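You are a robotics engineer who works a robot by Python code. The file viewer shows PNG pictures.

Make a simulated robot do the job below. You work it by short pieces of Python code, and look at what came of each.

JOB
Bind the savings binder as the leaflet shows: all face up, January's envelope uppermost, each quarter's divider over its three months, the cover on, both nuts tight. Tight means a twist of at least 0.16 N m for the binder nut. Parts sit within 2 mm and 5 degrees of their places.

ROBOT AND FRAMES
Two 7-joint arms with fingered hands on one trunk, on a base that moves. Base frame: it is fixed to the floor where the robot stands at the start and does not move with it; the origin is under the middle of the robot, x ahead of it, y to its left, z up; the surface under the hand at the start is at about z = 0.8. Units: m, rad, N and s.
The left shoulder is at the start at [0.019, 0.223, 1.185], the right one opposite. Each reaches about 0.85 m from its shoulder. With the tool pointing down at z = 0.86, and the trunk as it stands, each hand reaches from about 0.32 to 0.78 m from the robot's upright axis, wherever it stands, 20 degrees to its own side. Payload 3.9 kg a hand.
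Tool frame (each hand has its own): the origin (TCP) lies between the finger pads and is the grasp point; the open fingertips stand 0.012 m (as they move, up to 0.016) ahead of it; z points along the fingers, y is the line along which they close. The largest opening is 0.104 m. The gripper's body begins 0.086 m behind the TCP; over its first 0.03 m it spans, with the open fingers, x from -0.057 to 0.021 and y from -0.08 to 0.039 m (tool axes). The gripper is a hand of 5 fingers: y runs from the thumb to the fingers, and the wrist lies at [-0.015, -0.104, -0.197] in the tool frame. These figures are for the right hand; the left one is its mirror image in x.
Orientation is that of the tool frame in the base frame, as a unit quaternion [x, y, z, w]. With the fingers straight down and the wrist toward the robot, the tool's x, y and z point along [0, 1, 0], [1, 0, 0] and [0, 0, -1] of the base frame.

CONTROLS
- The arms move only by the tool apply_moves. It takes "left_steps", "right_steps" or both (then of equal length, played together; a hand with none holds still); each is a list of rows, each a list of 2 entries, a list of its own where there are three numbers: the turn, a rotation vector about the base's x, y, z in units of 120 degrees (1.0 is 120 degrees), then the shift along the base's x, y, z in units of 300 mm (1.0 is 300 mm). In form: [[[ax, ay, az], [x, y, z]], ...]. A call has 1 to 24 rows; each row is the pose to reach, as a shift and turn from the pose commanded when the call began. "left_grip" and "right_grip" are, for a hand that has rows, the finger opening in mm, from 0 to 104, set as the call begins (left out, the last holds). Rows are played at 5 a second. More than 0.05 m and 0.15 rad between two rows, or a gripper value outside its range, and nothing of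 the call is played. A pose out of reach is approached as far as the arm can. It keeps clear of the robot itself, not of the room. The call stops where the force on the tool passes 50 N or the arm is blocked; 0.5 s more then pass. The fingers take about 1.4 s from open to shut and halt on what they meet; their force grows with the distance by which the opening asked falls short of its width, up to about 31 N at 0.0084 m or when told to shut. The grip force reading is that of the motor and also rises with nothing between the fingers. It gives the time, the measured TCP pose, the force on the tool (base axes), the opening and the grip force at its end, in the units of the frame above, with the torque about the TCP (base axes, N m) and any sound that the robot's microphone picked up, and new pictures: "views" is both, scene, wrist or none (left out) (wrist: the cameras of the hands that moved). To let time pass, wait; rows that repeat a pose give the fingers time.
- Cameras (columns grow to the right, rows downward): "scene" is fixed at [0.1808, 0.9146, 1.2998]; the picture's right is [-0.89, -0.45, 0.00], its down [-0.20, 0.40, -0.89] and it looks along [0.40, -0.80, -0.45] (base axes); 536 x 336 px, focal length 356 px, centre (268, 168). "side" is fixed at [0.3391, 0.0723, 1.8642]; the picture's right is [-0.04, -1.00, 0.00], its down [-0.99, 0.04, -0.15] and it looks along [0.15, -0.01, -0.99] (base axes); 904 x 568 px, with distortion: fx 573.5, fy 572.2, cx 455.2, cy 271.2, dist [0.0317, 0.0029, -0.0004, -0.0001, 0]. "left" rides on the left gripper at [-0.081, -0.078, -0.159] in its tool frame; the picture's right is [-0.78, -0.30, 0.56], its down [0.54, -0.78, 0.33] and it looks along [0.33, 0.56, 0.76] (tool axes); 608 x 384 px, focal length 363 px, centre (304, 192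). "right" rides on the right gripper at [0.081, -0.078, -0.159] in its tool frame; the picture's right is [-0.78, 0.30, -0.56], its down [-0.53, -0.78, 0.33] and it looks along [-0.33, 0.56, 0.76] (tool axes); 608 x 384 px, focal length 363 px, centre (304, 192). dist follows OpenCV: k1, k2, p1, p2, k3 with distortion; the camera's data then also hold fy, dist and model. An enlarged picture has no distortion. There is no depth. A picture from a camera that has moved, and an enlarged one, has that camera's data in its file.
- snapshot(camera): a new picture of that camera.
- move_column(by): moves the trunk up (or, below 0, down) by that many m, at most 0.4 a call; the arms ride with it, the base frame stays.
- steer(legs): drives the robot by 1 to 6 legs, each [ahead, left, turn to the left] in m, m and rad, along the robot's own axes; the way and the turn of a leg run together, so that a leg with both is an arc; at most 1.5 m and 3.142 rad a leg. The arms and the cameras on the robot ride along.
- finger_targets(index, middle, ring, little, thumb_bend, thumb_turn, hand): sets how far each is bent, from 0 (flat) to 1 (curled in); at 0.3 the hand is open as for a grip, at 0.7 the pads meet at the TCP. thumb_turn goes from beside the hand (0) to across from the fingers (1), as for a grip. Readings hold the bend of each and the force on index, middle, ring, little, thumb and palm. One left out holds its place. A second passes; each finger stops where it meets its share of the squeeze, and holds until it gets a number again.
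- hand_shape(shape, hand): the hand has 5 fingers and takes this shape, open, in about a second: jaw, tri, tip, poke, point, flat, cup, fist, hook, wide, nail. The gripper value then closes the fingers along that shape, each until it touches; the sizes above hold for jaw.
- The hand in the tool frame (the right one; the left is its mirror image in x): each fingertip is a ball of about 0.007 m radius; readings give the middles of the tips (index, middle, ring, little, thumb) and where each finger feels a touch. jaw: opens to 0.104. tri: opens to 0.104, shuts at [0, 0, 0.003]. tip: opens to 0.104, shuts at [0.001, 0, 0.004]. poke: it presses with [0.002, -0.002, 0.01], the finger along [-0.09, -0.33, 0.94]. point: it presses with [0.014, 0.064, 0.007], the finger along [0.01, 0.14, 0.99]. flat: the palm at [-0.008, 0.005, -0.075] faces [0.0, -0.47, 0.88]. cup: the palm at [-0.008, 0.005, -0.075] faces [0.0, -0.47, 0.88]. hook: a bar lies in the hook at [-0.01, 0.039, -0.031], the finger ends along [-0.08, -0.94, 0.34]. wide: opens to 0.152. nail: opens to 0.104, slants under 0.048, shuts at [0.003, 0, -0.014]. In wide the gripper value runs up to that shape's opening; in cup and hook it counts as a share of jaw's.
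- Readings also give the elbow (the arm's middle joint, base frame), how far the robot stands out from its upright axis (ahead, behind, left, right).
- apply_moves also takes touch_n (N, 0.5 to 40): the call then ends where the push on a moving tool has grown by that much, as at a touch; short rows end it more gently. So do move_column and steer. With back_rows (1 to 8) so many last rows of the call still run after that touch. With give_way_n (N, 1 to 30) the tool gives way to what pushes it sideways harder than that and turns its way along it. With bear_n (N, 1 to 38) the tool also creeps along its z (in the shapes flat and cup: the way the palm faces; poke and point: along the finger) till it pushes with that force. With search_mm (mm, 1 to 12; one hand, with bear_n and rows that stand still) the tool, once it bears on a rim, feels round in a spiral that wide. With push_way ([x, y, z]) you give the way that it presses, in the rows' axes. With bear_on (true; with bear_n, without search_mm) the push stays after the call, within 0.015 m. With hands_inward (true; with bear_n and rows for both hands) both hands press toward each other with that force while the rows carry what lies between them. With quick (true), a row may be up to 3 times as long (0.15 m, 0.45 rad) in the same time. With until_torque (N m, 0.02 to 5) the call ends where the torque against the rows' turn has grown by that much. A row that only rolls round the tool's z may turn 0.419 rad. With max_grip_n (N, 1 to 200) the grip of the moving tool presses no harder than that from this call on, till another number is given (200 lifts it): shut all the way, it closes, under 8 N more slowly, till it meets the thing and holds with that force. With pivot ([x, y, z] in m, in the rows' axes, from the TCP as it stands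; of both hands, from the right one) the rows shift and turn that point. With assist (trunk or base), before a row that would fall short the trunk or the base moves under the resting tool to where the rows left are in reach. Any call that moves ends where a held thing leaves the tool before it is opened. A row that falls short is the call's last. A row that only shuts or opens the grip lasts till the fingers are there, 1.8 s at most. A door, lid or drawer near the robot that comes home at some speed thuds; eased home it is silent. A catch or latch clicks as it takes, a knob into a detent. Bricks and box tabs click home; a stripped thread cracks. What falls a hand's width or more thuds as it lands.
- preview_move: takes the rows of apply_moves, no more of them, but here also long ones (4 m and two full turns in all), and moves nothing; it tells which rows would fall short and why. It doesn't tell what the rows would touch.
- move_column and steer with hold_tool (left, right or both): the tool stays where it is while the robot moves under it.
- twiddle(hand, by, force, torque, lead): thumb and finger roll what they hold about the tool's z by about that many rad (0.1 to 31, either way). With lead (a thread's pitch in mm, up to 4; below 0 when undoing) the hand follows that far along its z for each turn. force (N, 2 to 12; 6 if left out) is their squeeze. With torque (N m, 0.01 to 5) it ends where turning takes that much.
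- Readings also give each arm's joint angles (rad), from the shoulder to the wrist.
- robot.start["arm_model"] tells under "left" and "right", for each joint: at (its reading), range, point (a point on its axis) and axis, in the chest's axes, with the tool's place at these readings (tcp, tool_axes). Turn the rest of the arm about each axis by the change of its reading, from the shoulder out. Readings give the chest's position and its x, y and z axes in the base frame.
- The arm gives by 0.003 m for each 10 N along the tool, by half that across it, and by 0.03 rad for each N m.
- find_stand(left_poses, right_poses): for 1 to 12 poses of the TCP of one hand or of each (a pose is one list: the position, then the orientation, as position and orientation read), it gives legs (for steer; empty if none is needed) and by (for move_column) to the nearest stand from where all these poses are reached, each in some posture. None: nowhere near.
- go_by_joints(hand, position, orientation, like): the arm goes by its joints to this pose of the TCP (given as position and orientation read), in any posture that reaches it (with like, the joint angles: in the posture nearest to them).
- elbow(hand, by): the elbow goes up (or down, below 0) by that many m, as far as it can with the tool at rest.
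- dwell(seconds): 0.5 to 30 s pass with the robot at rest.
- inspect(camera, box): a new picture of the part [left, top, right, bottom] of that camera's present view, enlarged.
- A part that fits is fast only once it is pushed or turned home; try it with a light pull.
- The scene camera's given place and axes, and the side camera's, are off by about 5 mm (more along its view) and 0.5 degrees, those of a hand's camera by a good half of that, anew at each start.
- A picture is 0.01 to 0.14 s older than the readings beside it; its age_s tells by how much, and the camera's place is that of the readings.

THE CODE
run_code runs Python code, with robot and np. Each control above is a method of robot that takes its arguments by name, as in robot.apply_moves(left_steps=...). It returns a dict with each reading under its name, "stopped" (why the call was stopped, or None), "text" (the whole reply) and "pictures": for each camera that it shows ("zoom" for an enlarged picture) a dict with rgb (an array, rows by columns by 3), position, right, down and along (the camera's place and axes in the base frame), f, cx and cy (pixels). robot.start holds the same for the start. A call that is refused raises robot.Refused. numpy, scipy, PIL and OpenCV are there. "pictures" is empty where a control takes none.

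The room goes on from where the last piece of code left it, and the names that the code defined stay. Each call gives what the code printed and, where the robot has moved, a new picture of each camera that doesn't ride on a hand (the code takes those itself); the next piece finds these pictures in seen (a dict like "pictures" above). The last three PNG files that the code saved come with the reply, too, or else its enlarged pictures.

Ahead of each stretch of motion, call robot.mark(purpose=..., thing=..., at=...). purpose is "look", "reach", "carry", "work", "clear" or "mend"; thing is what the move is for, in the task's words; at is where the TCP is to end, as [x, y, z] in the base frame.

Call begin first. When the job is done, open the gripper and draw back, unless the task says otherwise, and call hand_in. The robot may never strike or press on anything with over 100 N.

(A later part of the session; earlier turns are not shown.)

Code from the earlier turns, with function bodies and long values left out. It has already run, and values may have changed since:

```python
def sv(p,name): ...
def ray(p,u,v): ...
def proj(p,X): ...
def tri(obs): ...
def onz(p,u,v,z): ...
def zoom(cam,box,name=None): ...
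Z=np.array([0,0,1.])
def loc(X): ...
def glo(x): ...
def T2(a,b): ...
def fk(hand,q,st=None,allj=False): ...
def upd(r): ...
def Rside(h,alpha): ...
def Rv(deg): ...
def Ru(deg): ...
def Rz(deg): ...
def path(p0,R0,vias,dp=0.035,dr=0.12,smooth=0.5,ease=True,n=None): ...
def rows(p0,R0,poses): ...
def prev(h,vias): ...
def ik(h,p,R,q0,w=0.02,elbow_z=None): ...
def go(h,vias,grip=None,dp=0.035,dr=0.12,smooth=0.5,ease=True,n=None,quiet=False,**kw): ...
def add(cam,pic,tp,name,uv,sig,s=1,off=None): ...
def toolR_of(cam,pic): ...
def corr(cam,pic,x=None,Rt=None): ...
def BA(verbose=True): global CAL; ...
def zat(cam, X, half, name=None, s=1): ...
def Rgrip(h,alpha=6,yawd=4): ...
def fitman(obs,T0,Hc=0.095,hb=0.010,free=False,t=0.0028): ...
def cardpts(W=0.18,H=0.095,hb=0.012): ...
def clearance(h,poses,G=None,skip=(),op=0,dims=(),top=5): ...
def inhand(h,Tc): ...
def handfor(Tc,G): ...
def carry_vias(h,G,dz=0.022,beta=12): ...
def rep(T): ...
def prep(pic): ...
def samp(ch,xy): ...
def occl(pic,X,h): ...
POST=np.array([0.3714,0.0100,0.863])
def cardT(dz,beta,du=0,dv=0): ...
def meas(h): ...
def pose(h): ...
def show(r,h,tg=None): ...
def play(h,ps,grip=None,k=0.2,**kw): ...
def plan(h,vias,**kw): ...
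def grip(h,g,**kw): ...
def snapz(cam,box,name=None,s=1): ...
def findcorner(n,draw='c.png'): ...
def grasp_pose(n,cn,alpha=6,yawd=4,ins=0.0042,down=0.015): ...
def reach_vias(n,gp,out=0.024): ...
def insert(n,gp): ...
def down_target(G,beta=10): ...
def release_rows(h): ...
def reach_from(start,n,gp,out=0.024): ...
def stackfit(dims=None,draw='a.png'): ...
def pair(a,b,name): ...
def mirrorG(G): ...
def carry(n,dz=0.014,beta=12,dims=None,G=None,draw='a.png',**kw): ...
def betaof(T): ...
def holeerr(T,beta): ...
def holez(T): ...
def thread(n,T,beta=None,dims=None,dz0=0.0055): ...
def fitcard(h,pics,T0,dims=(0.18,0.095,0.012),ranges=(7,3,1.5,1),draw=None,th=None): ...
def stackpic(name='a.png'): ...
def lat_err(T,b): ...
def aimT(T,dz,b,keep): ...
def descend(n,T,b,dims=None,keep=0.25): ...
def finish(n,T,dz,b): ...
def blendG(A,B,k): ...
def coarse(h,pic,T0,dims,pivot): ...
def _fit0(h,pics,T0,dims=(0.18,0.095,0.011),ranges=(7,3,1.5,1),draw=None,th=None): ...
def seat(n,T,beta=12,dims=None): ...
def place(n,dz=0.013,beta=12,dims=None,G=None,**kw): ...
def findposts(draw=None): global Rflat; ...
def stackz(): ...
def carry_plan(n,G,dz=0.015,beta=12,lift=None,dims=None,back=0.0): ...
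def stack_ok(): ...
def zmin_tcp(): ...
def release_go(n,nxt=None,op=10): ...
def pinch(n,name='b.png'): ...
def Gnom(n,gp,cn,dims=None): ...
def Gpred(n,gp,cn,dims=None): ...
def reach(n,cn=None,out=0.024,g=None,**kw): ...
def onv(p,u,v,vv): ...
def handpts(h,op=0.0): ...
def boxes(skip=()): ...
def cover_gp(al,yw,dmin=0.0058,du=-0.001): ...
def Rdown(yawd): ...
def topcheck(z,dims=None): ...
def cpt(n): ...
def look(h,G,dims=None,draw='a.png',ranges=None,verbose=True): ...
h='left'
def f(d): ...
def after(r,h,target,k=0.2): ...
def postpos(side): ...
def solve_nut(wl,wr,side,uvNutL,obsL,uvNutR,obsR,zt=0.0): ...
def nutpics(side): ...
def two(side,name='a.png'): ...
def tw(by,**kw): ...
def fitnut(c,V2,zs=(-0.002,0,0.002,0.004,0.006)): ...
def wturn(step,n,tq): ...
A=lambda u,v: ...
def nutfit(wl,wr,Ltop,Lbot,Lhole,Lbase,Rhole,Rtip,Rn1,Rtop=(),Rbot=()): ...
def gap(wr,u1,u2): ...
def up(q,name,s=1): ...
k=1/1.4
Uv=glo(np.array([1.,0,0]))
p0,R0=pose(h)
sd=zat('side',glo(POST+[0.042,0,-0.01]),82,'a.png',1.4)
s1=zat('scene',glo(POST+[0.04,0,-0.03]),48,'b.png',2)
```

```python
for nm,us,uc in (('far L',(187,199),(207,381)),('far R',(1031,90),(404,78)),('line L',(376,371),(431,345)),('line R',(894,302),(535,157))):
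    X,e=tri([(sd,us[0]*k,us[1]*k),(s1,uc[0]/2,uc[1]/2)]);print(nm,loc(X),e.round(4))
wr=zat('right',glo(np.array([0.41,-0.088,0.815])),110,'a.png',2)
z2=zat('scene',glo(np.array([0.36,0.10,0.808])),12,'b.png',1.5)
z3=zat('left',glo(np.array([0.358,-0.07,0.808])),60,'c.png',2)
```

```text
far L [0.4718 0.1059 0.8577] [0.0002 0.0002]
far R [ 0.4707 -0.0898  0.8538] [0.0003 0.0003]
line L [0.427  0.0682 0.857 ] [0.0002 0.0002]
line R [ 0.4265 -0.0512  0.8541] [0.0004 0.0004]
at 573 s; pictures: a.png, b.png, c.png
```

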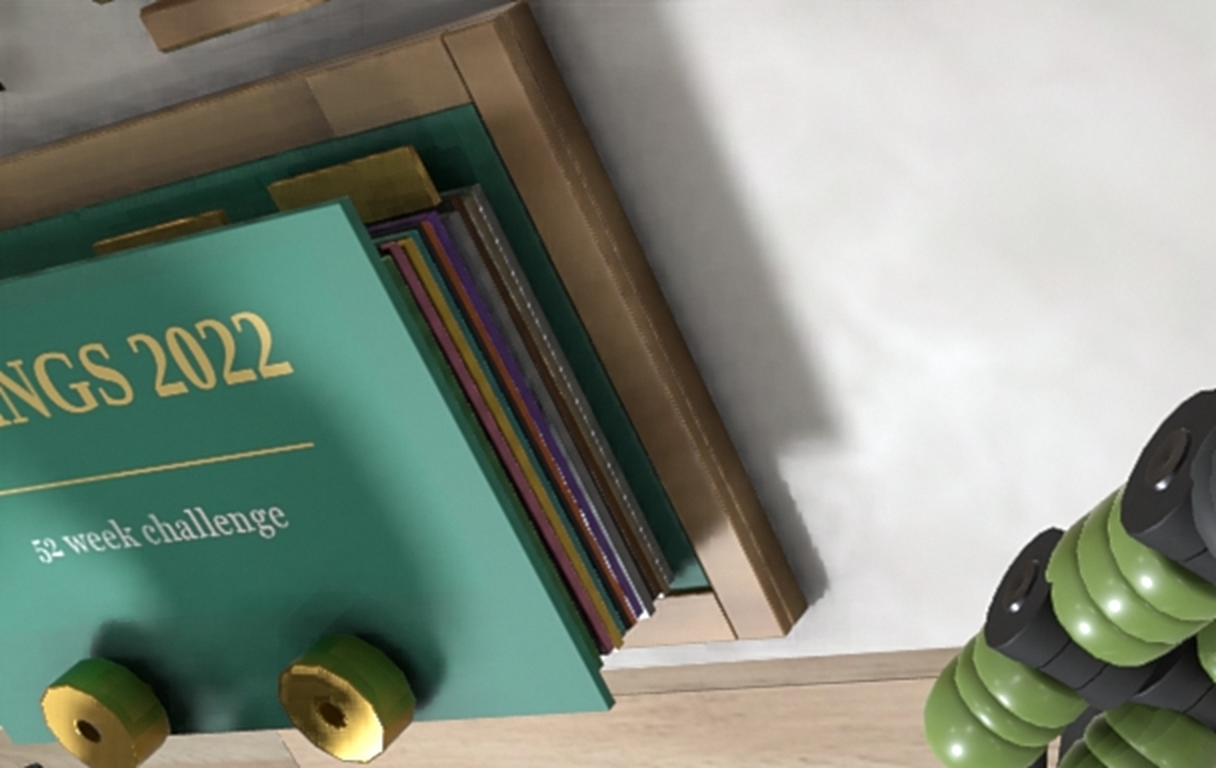

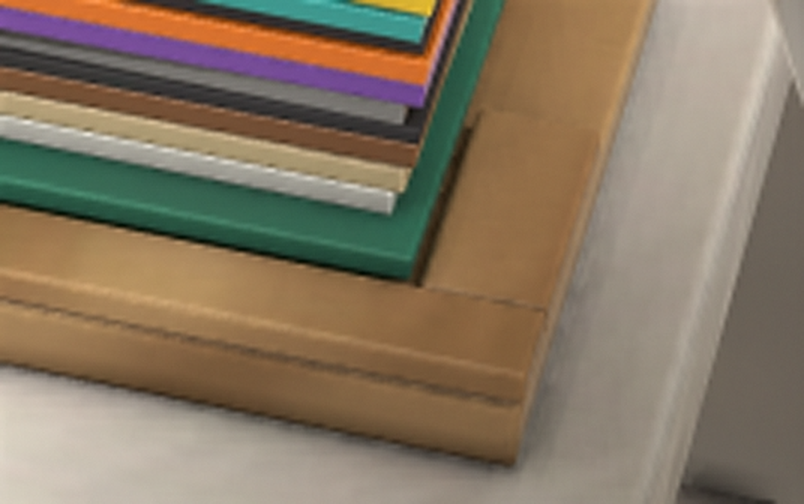

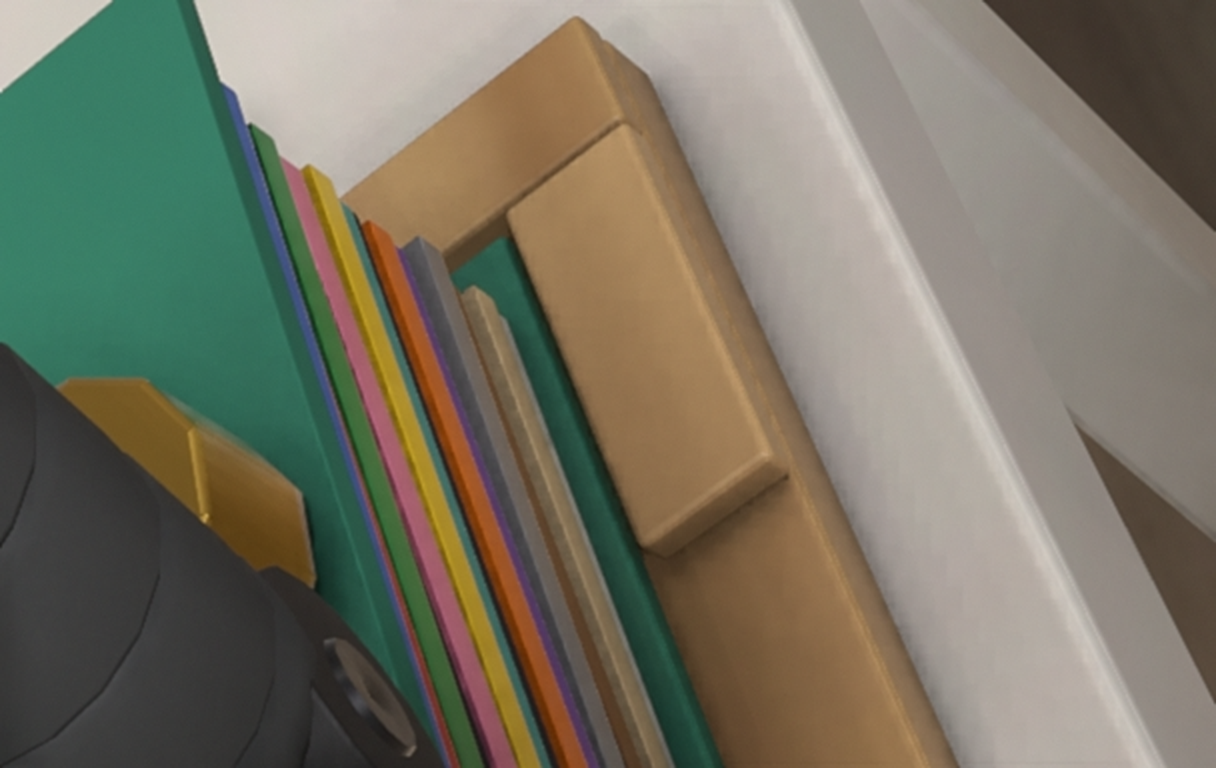

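```python
p0,R0=pose(h);Rq=Rdown(-60);Dv=Rq.apply([1,0,0]);print(loc(Dv))
nl=glo(np.array([0.3717,0.0497,0.]));sp=nl+Dv*0.0245+Z*0.872
ps=path(p0,R0,[(p0+Z*0.024-Uv*0.001,Rdown(-85),0.014),(sp+Z*0.022,Rq,0.02),(sp,Rq,0.012)],dr=0.12,smooth=0.35)
print([tuple((loc(p)*1e3).round().tolist()) for p,R in ps])
robot.mark(purpose='mend',thing='savings binder',at=[float(x) for x in sp-Z*0.006])
r=play(h,ps)
p0,R0=pose(h)
r=play(h,[(p0-Z*d,R0) for d in np.arange(0.002,0.0125,0.0012)],k=0,touch_n=2.5)
print(r.get('left_touch'))
z3=zat('scene',glo(POST+[0.04,0.06,-0.025]),34,'a.png',2)
```

```text
[0.866 0.5   0.   ]
[(345.0, 49.0, 876.0), (345.0, 49.0, 888.0), (351.0, 51.0, 894.0), (363.0, 54.0, 894.0), (375.0, 57.0, 894.0), (387.0, 60.0, 894.0), (393.0, 62.0, 888.0), (393.0, 62.0, 877.0), (393.0, 62.0, 872.0)]
t 575.3  loc [0.3928 0.0616 0.8787] F [0.2 0.8 1.1] open 0.0028 ff [0.0, 0.0, 0.0, 0.0, 0.0, 0.0] err [-0.1 -0.4  6.7] 0.47deg elb z 1.09 | stops so far 1, the hardest at 51 N
t 577.1 stopped in row 6 (left hand): the force on the tool changed by as much as was asked; the commanded pose now lies on the row's line, as far along as the tool got loc [0.3929 0.061  0.8718] F [-0.1 -0.1  0.1] open 0.0030 ff [0.3, 0.1, 0.1, 0.0, 0.1, 0.0] err [-0.  -1.1 10.9] 0.38deg elb z 1.09 | stops so far 1, the hardest at 51 N | stopped in row 6 (left hand) the force on the tool changed by as much as was asked; the commanded pose now lies on the row's line, as far along as the tool got
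   !! pose reset stopped in row 6 (left hand): the force on the tool changed by as much as was asked; the commanded pose now lies on the row's line, as far along as the tool got [ 0.2 -0.2  6.7]
None
at 577 s; pictures: scene, side, a.png
```

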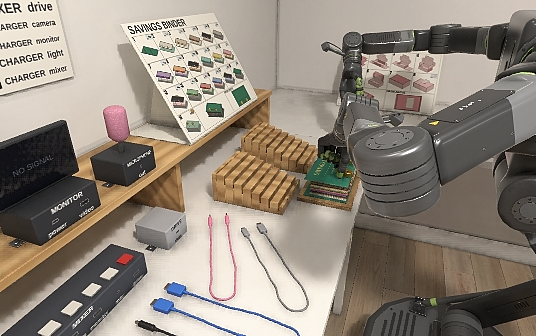

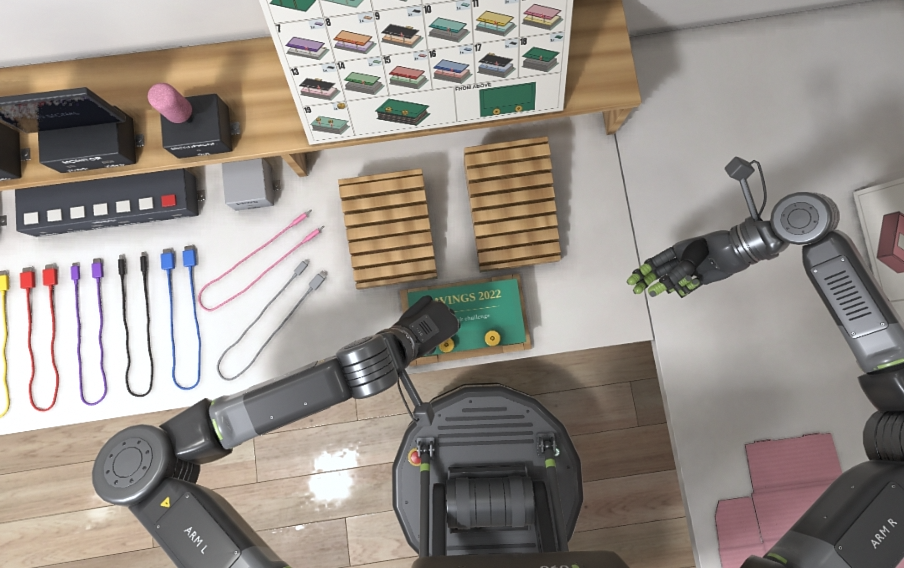

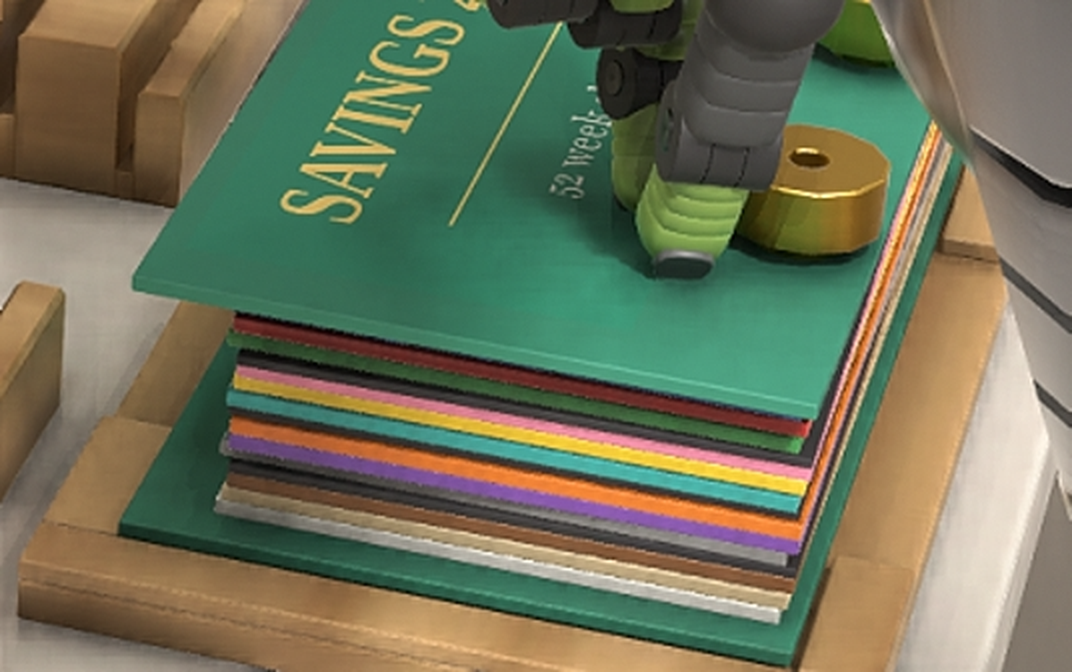

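```python
p0,R0=pose(h)
ds=[0,0]+list(np.arange(0.0008,0.0075,0.0008))+[0.0072]*2
robot.mark(purpose='mend',thing='savings binder',at=[float(x) for x in p0-Dv*0.0072-Z*0.003])
z0=meas(h)[0][2]
r=play(h,[(p0-Dv*d,R0) for d in ds],k=1,bear_n=4);print('sank',z0-meas(h)[0][2],r.get('left_touch'))
z3=zat('scene',glo(POST+[0.04,0.06,-0.025]),34,'a.png',2)
z2=zat('scene',glo(np.array([0.465,0.10,0.808])),12,'b.png',1.5)
```

```text
t 580.0  loc [0.3893 0.0577 0.8714] F [1.4 1.5 3.9] open 0.0028 ff [0.7, 0.0, 0.0, 0.1, 3.6, 0.0] err [ 2.3 -0.5  3.8] 0.26deg elb z 1.09 | stops so far 1, the hardest at 51 N
sank 0.00040000000000006697 [[-0.004, 0.0107, 0.0118], None, None, None, [-0.0036, -0.011, 0.0108]]
at 580 s; pictures: scene, side, a.png, b.png
```

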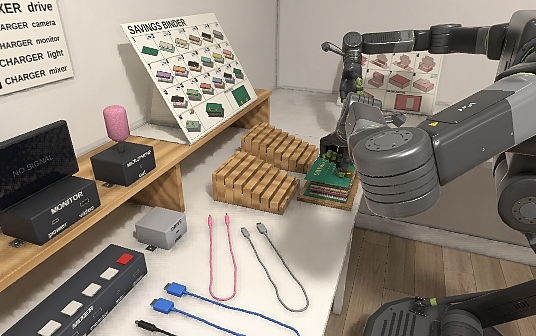

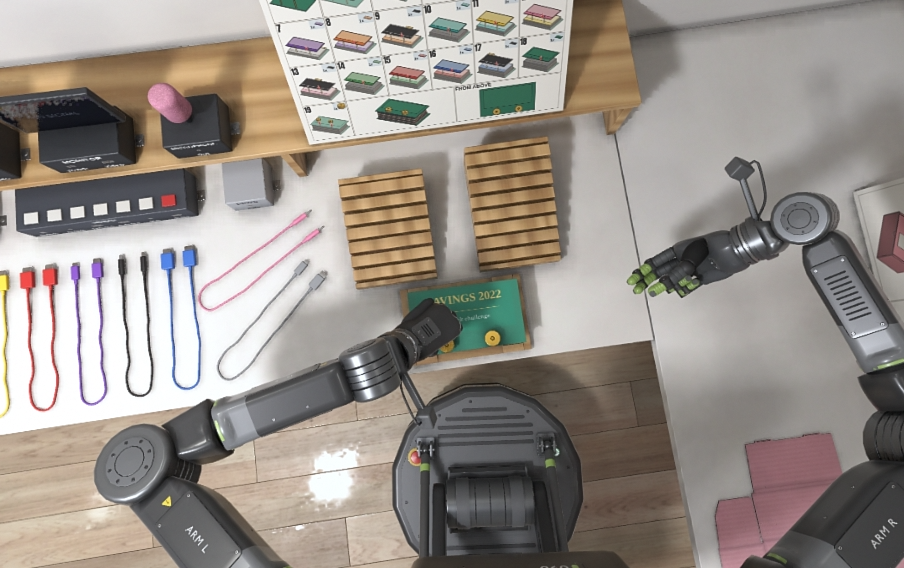

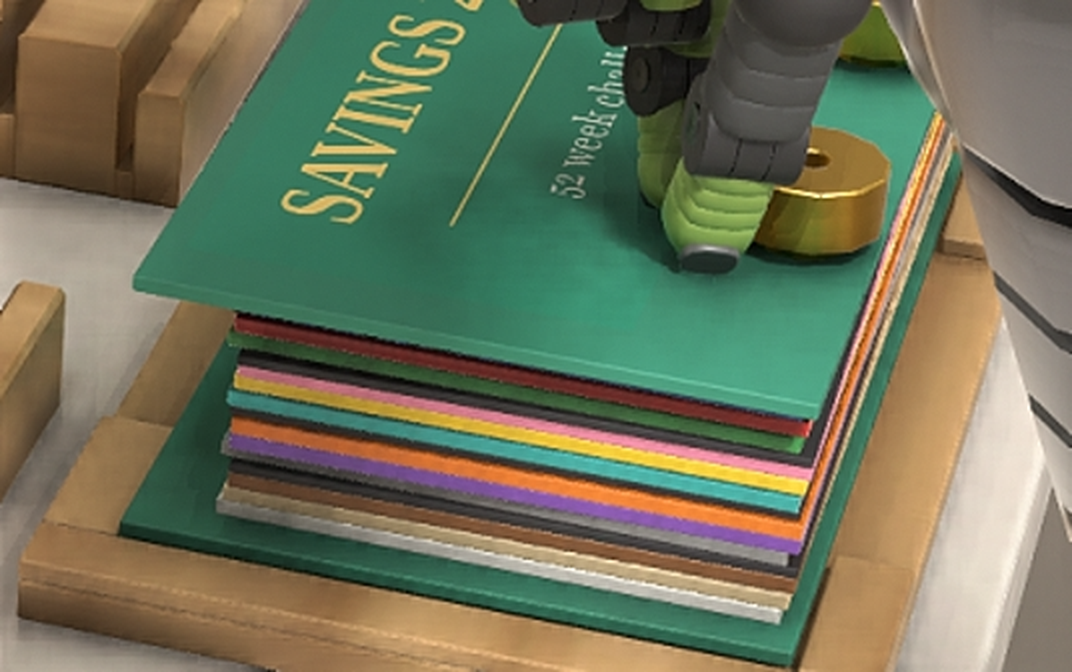

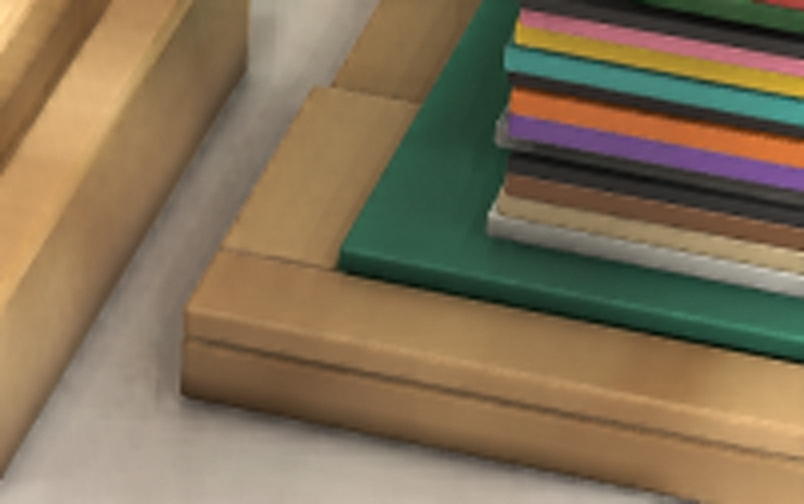

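```python
p0,R0=pose(h);Dw=glo(np.array([-0.45,-0.89,0]))
ds=[0]+list(np.arange(0.0006,0.0049,0.0006))+[0.0048]*3
robot.mark(purpose='mend',thing='savings binder',at=[float(x) for x in p0+Dw*0.0048-Z*0.003])
z0=meas(h)[0][2]
r=play(h,[(p0+Dw*d,R0) for d in ds],k=1,bear_n=4);print('sank',z0-meas(h)[0][2],r.get('left_touch'))
z3=zat('scene',glo(POST+[0.04,0.06,-0.025]),34,'a.png',2)
z2=zat('scene',glo(np.array([0.465,0.10,0.808])),12,'b.png',1.5)
z2=zat('scene',glo(np.array([0.36,0.10,0.808])),12,'c.png',1.5)
```

```text
t 583.0  loc [0.3882 0.0524 0.8675] F [4.  2.8 4. ] open 0.0043 ff [3.4, 0.0, 0.0, 0.0, 4.1, 0.0] err [ 0.9 -2.   0.3] 0.11deg elb z 1.08 | stops so far 1, the hardest at 51 N
sank 0.0038999999999999035 [[-0.0033, 0.006, 0.0092], None, None, None, [-0.0034, -0.0098, 0.0006]]
at 583 s; pictures: scene, side, a.png, b.png, c.png
```

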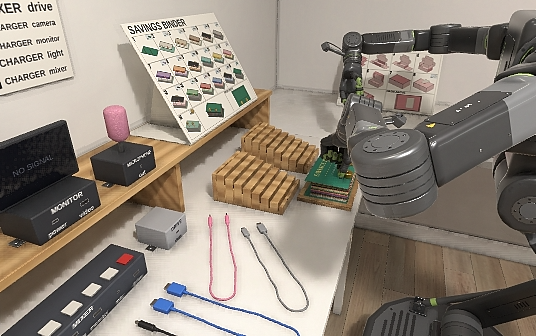

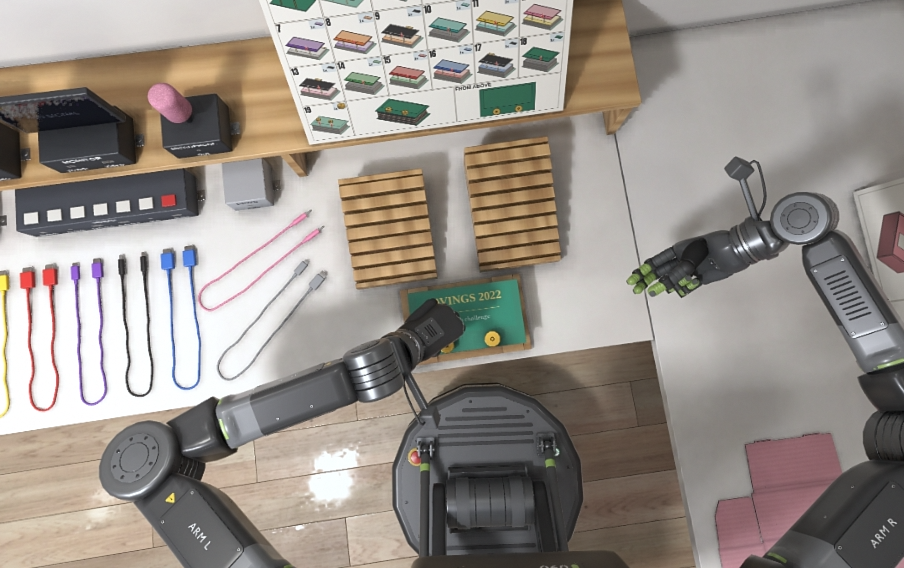

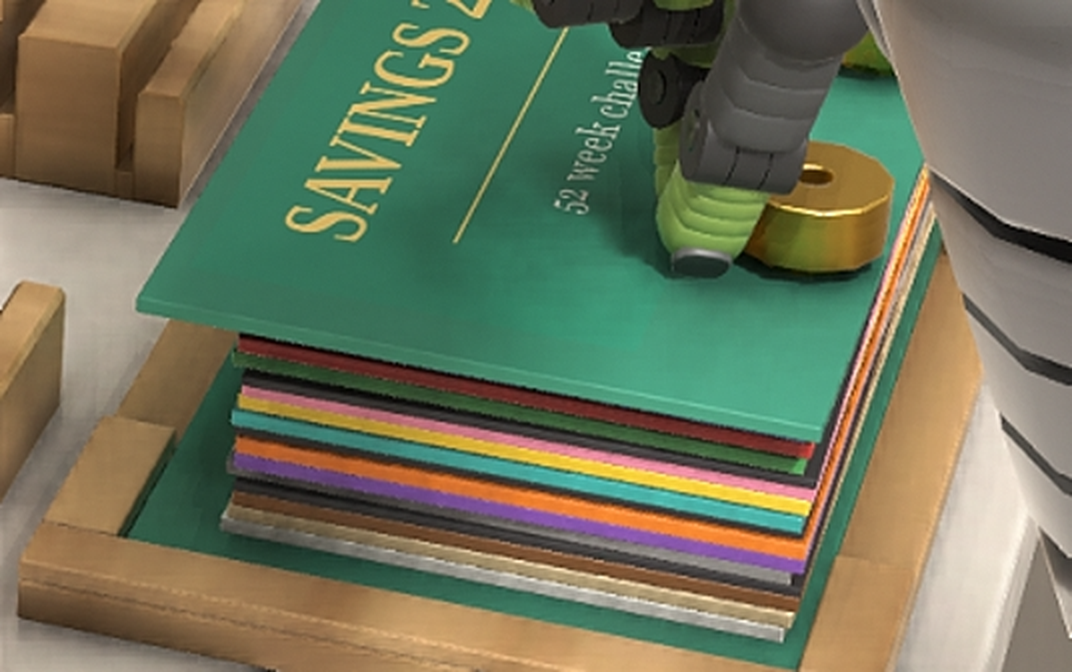

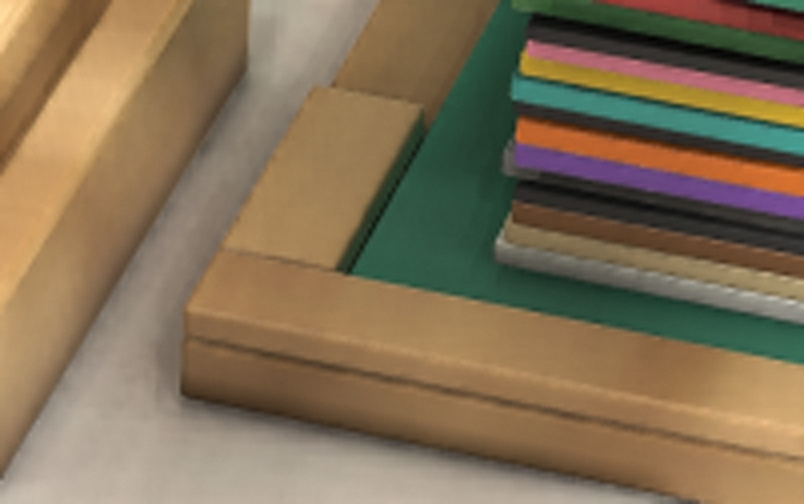

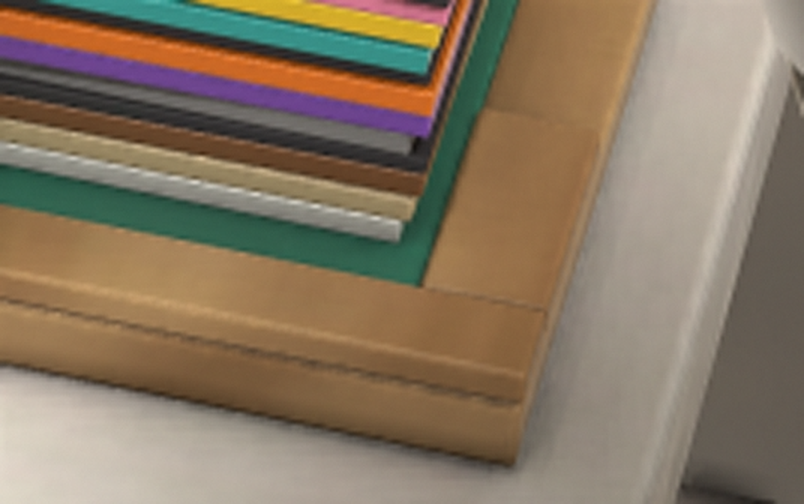

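```python
p0,R0=pose(h)
eL=glo(np.array([0.39,0.27,1.01]))
robot.mark(purpose='clear',thing='savings binder',at=[float(x) for x in eL])
aw=glo(np.array([0.7,0.7,0]))
r=play(h,[(p0+aw*0.003+Z*0.001,R0),(p0+aw*0.008+Z*0.004,R0),(p0+aw*0.012+Z*0.015,R0),(p0+aw*0.014+Z*0.035,R0)],k=0)
p0,R0=pose(h)
r=play(h,path(p0,R0,[(eL,R0)],dp=0.035),70)
sd=zat('side',glo(POST+[0.042,0,-0.01]),82,'a.png',1.4)
s1=zat('scene',glo(POST+[0.04,0,-0.03]),48,'b.png',2)
sn=zat('side',glo(POST),40,'c.png',1)
```

```text
t 584.3 stopped in row 4 (left hand): the held thing left the tool; the commanded pose is now the measured one loc [0.3913 0.0613 0.8775] F [-0.1  0.2 -0.2] open 0.0036 ff [0.0, 0.0, 0.0, 0.1, 0.0, 0.0] err [ -6.9  -1.8 -20.8] 0.36deg elb z 1.09 | stops so far 1, the hardest at 51 N | stopped in row 4 (left hand) the held thing left the tool; the commanded pose is now the measured one
   !! pose reset stopped in row 4 (left hand): the held thing left the tool; the commanded pose is now the measured one [ -6.7  -0.9 -25. ]
t 587.3  loc [0.386  0.2703 1.014 ] F [-0.4  0.1 -0.6] open 0.0707 ff [0.0, 0.1, 0.1, 0.1, 0.0, 0.0] err [-4.   0.3  4. ] 0.00deg elb z 1.18 | stops so far 1, the hardest at 51 N
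at 587 s; pictures: scene, side, a.png, b.png, c.png
```

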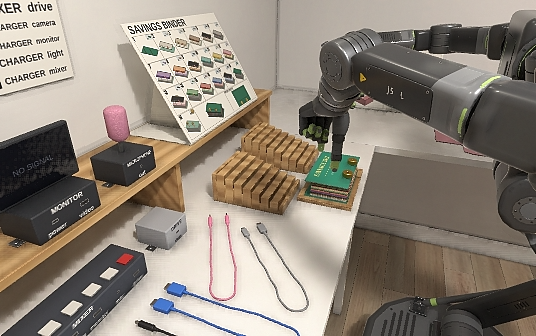

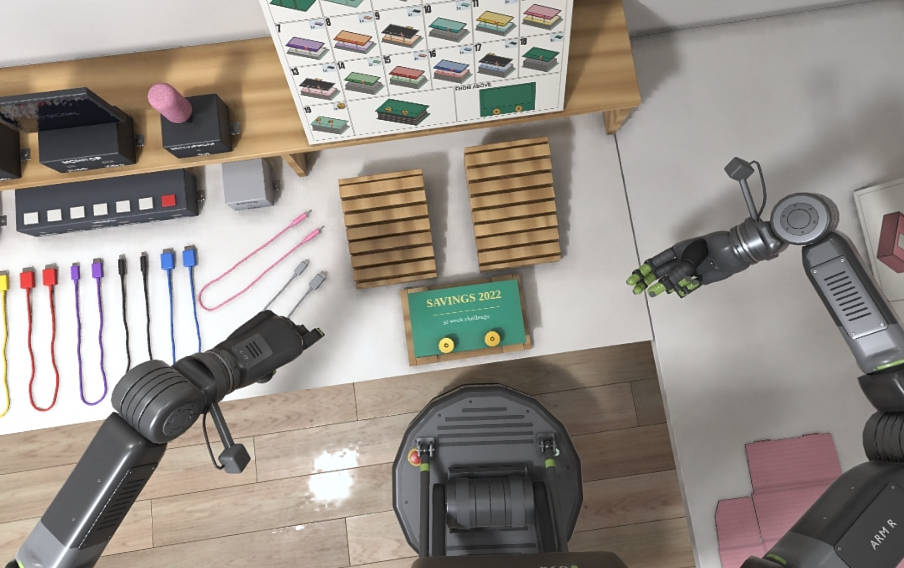

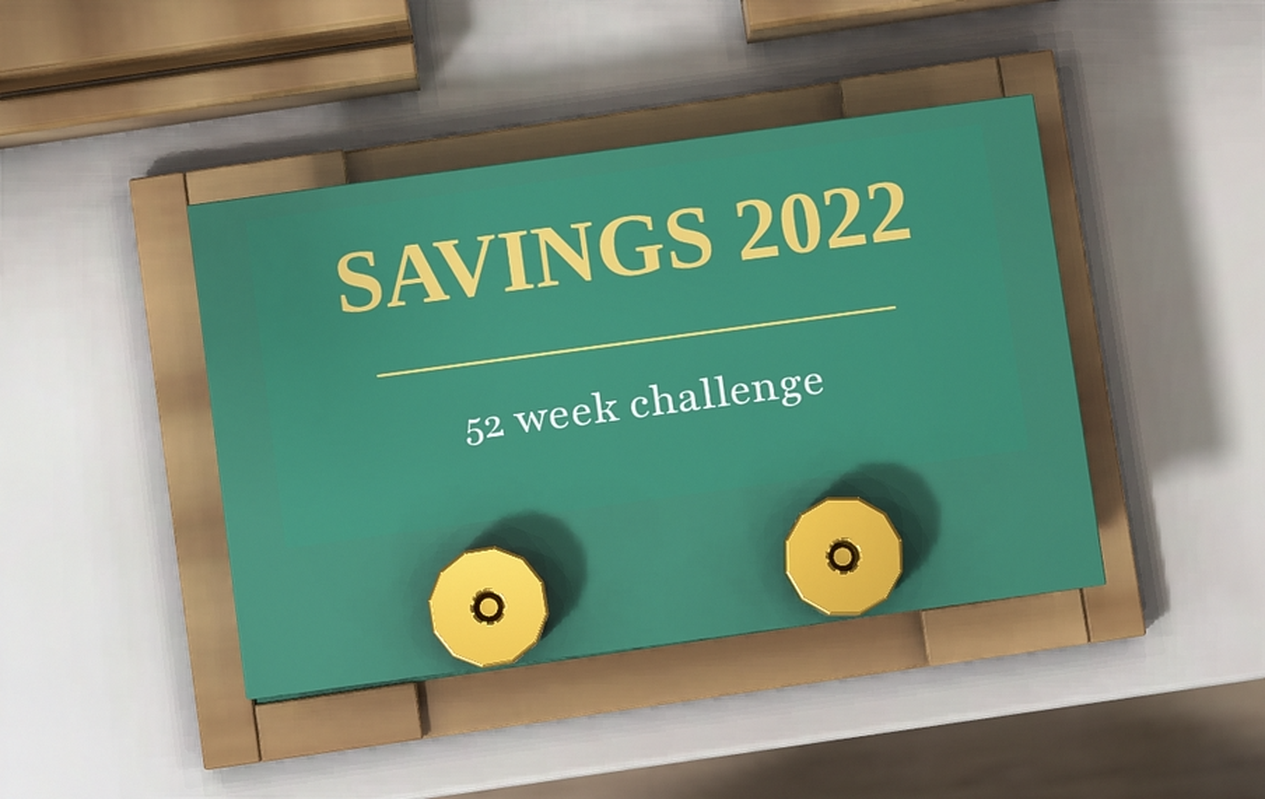

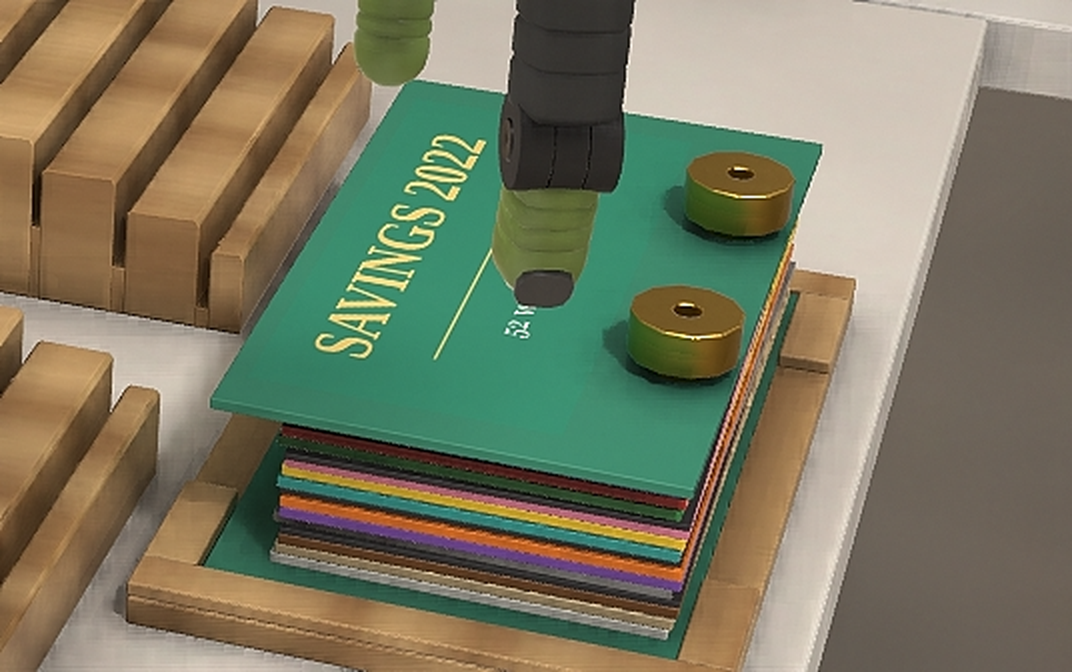

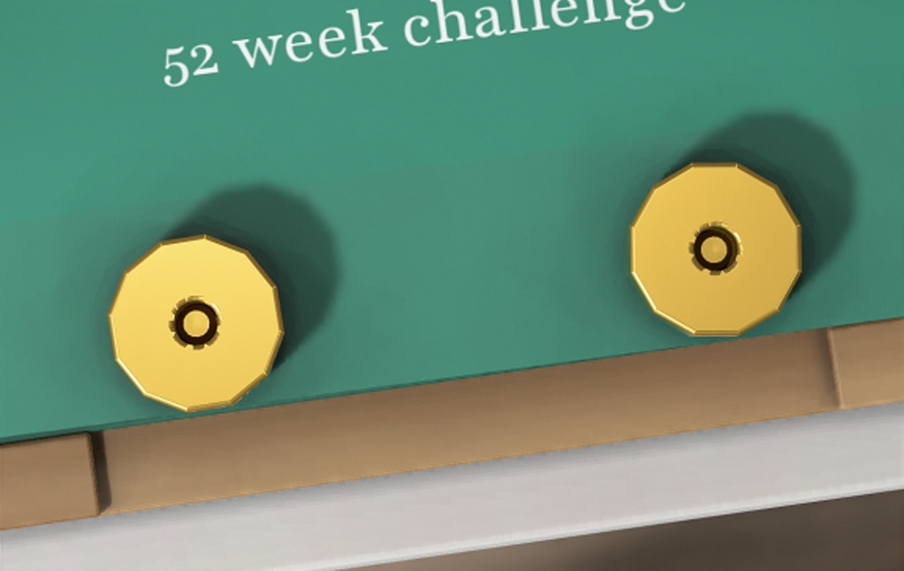

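```python
P=[]
for nm,us,uc in (('L',(488.5,607),(687,310)),('R',(843.5,556),(740,173))):
    X,e=tri([(sd,us[0]*k,us[1]*k),(s1,uc[0]/2,uc[1]/2)]);print('nut',nm,loc(X),e.round(4));P.append(loc(X))
P=np.array(P)
for nm,us,uc in (('far L',(188,206),(211,399)),('near L',(246,698),(701,487)),('near R',(1105,584),(822,144))):
    X,e=tri([(sd,us[0]*k,us[1]*k),(s1,uc[0]/2,uc[1]/2)]);print(nm,loc(X),e.round(4))
C=np.array([loc(onz(sd,u*k,v*k,0.8529)) for u,v in [(188,206),(1032,95),(1105,584),(246,698)]])
ev=(P[0]-P[1])[:2];ev/=np.linalg.norm(ev);eu=np.array([ev[1],-ev[0]])
Q=np.stack([(C[:,:2]-P[:,:2].mean(0))@eu,(C[:,:2]-P[:,:2].mean(0))@ev],1)*1e3
w=(Q[0]-Q[1])+(Q[3]-Q[2]);print(Q.round(1),'centre',Q.mean(0).round(1),'yaw',np.degrees(np.arctan2(-w[0],w[1])).round(2))
z=zat('scene',glo(POST+[0.04,0.08,-0.035]),30,'a.png',2)
wr=zat('right',glo(np.array([0.41,-0.05,0.83])),130,'b.png',2)
```

```text
nut L [0.3704 0.0499 0.868 ] [0.0002 0.0002]
nut R [ 0.3708 -0.0303  0.8681] [0.0002 0.0002]
far L [0.4706 0.1061 0.8533] [0.0003 0.0003]
near L [0.3571 0.107  0.8535] [0.0011 0.0011]
near R [ 0.3568 -0.0893  0.8528] [0.0002 0.0002]
[[ 100.8   96. ]
 [  98.9 -100.1]
 [ -14.1  -99. ]
 [ -12.    97.4]] centre [43.4 -1.4] yaw -0.57
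at 587 s; pictures: a.png, b.png
```

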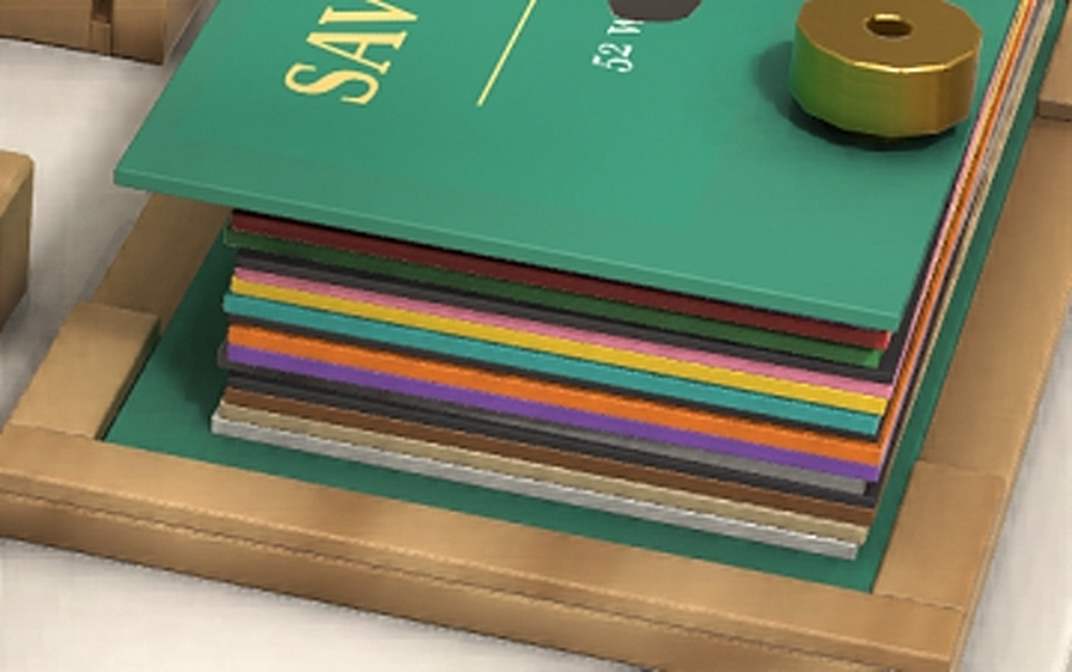

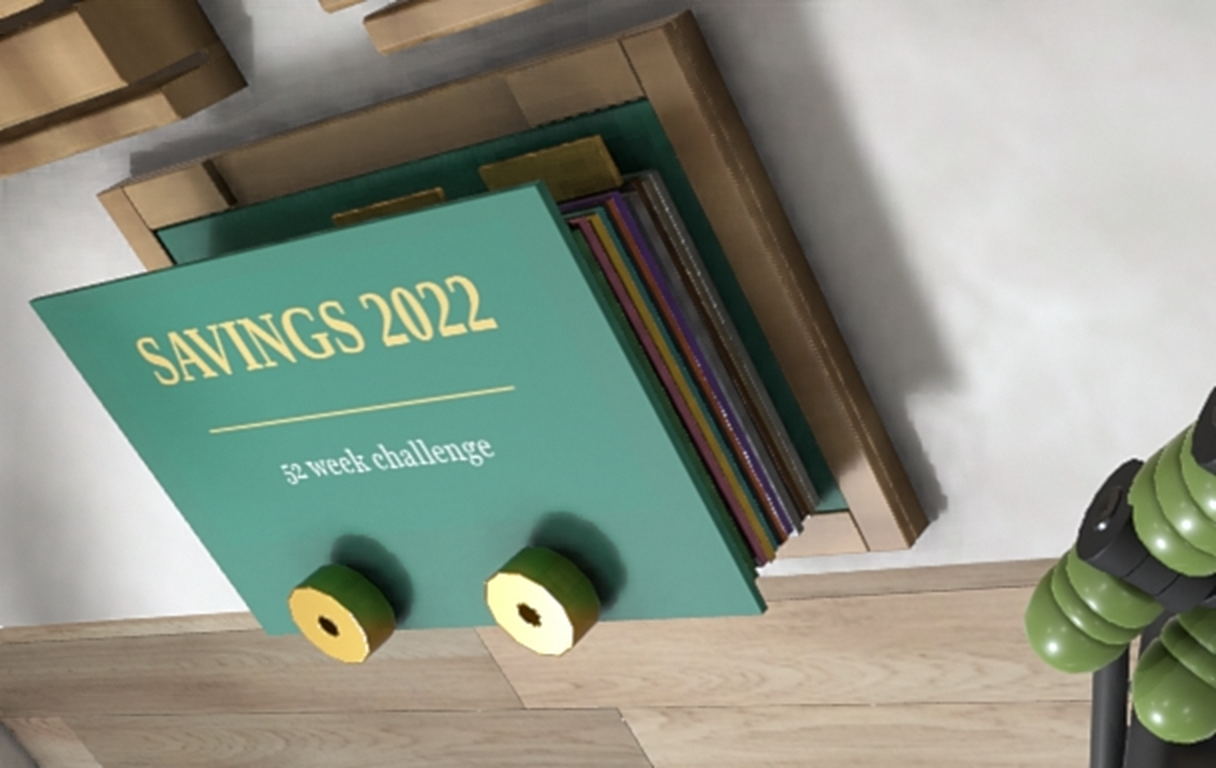

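Request:
hand_in()

```text
Handed in.
```

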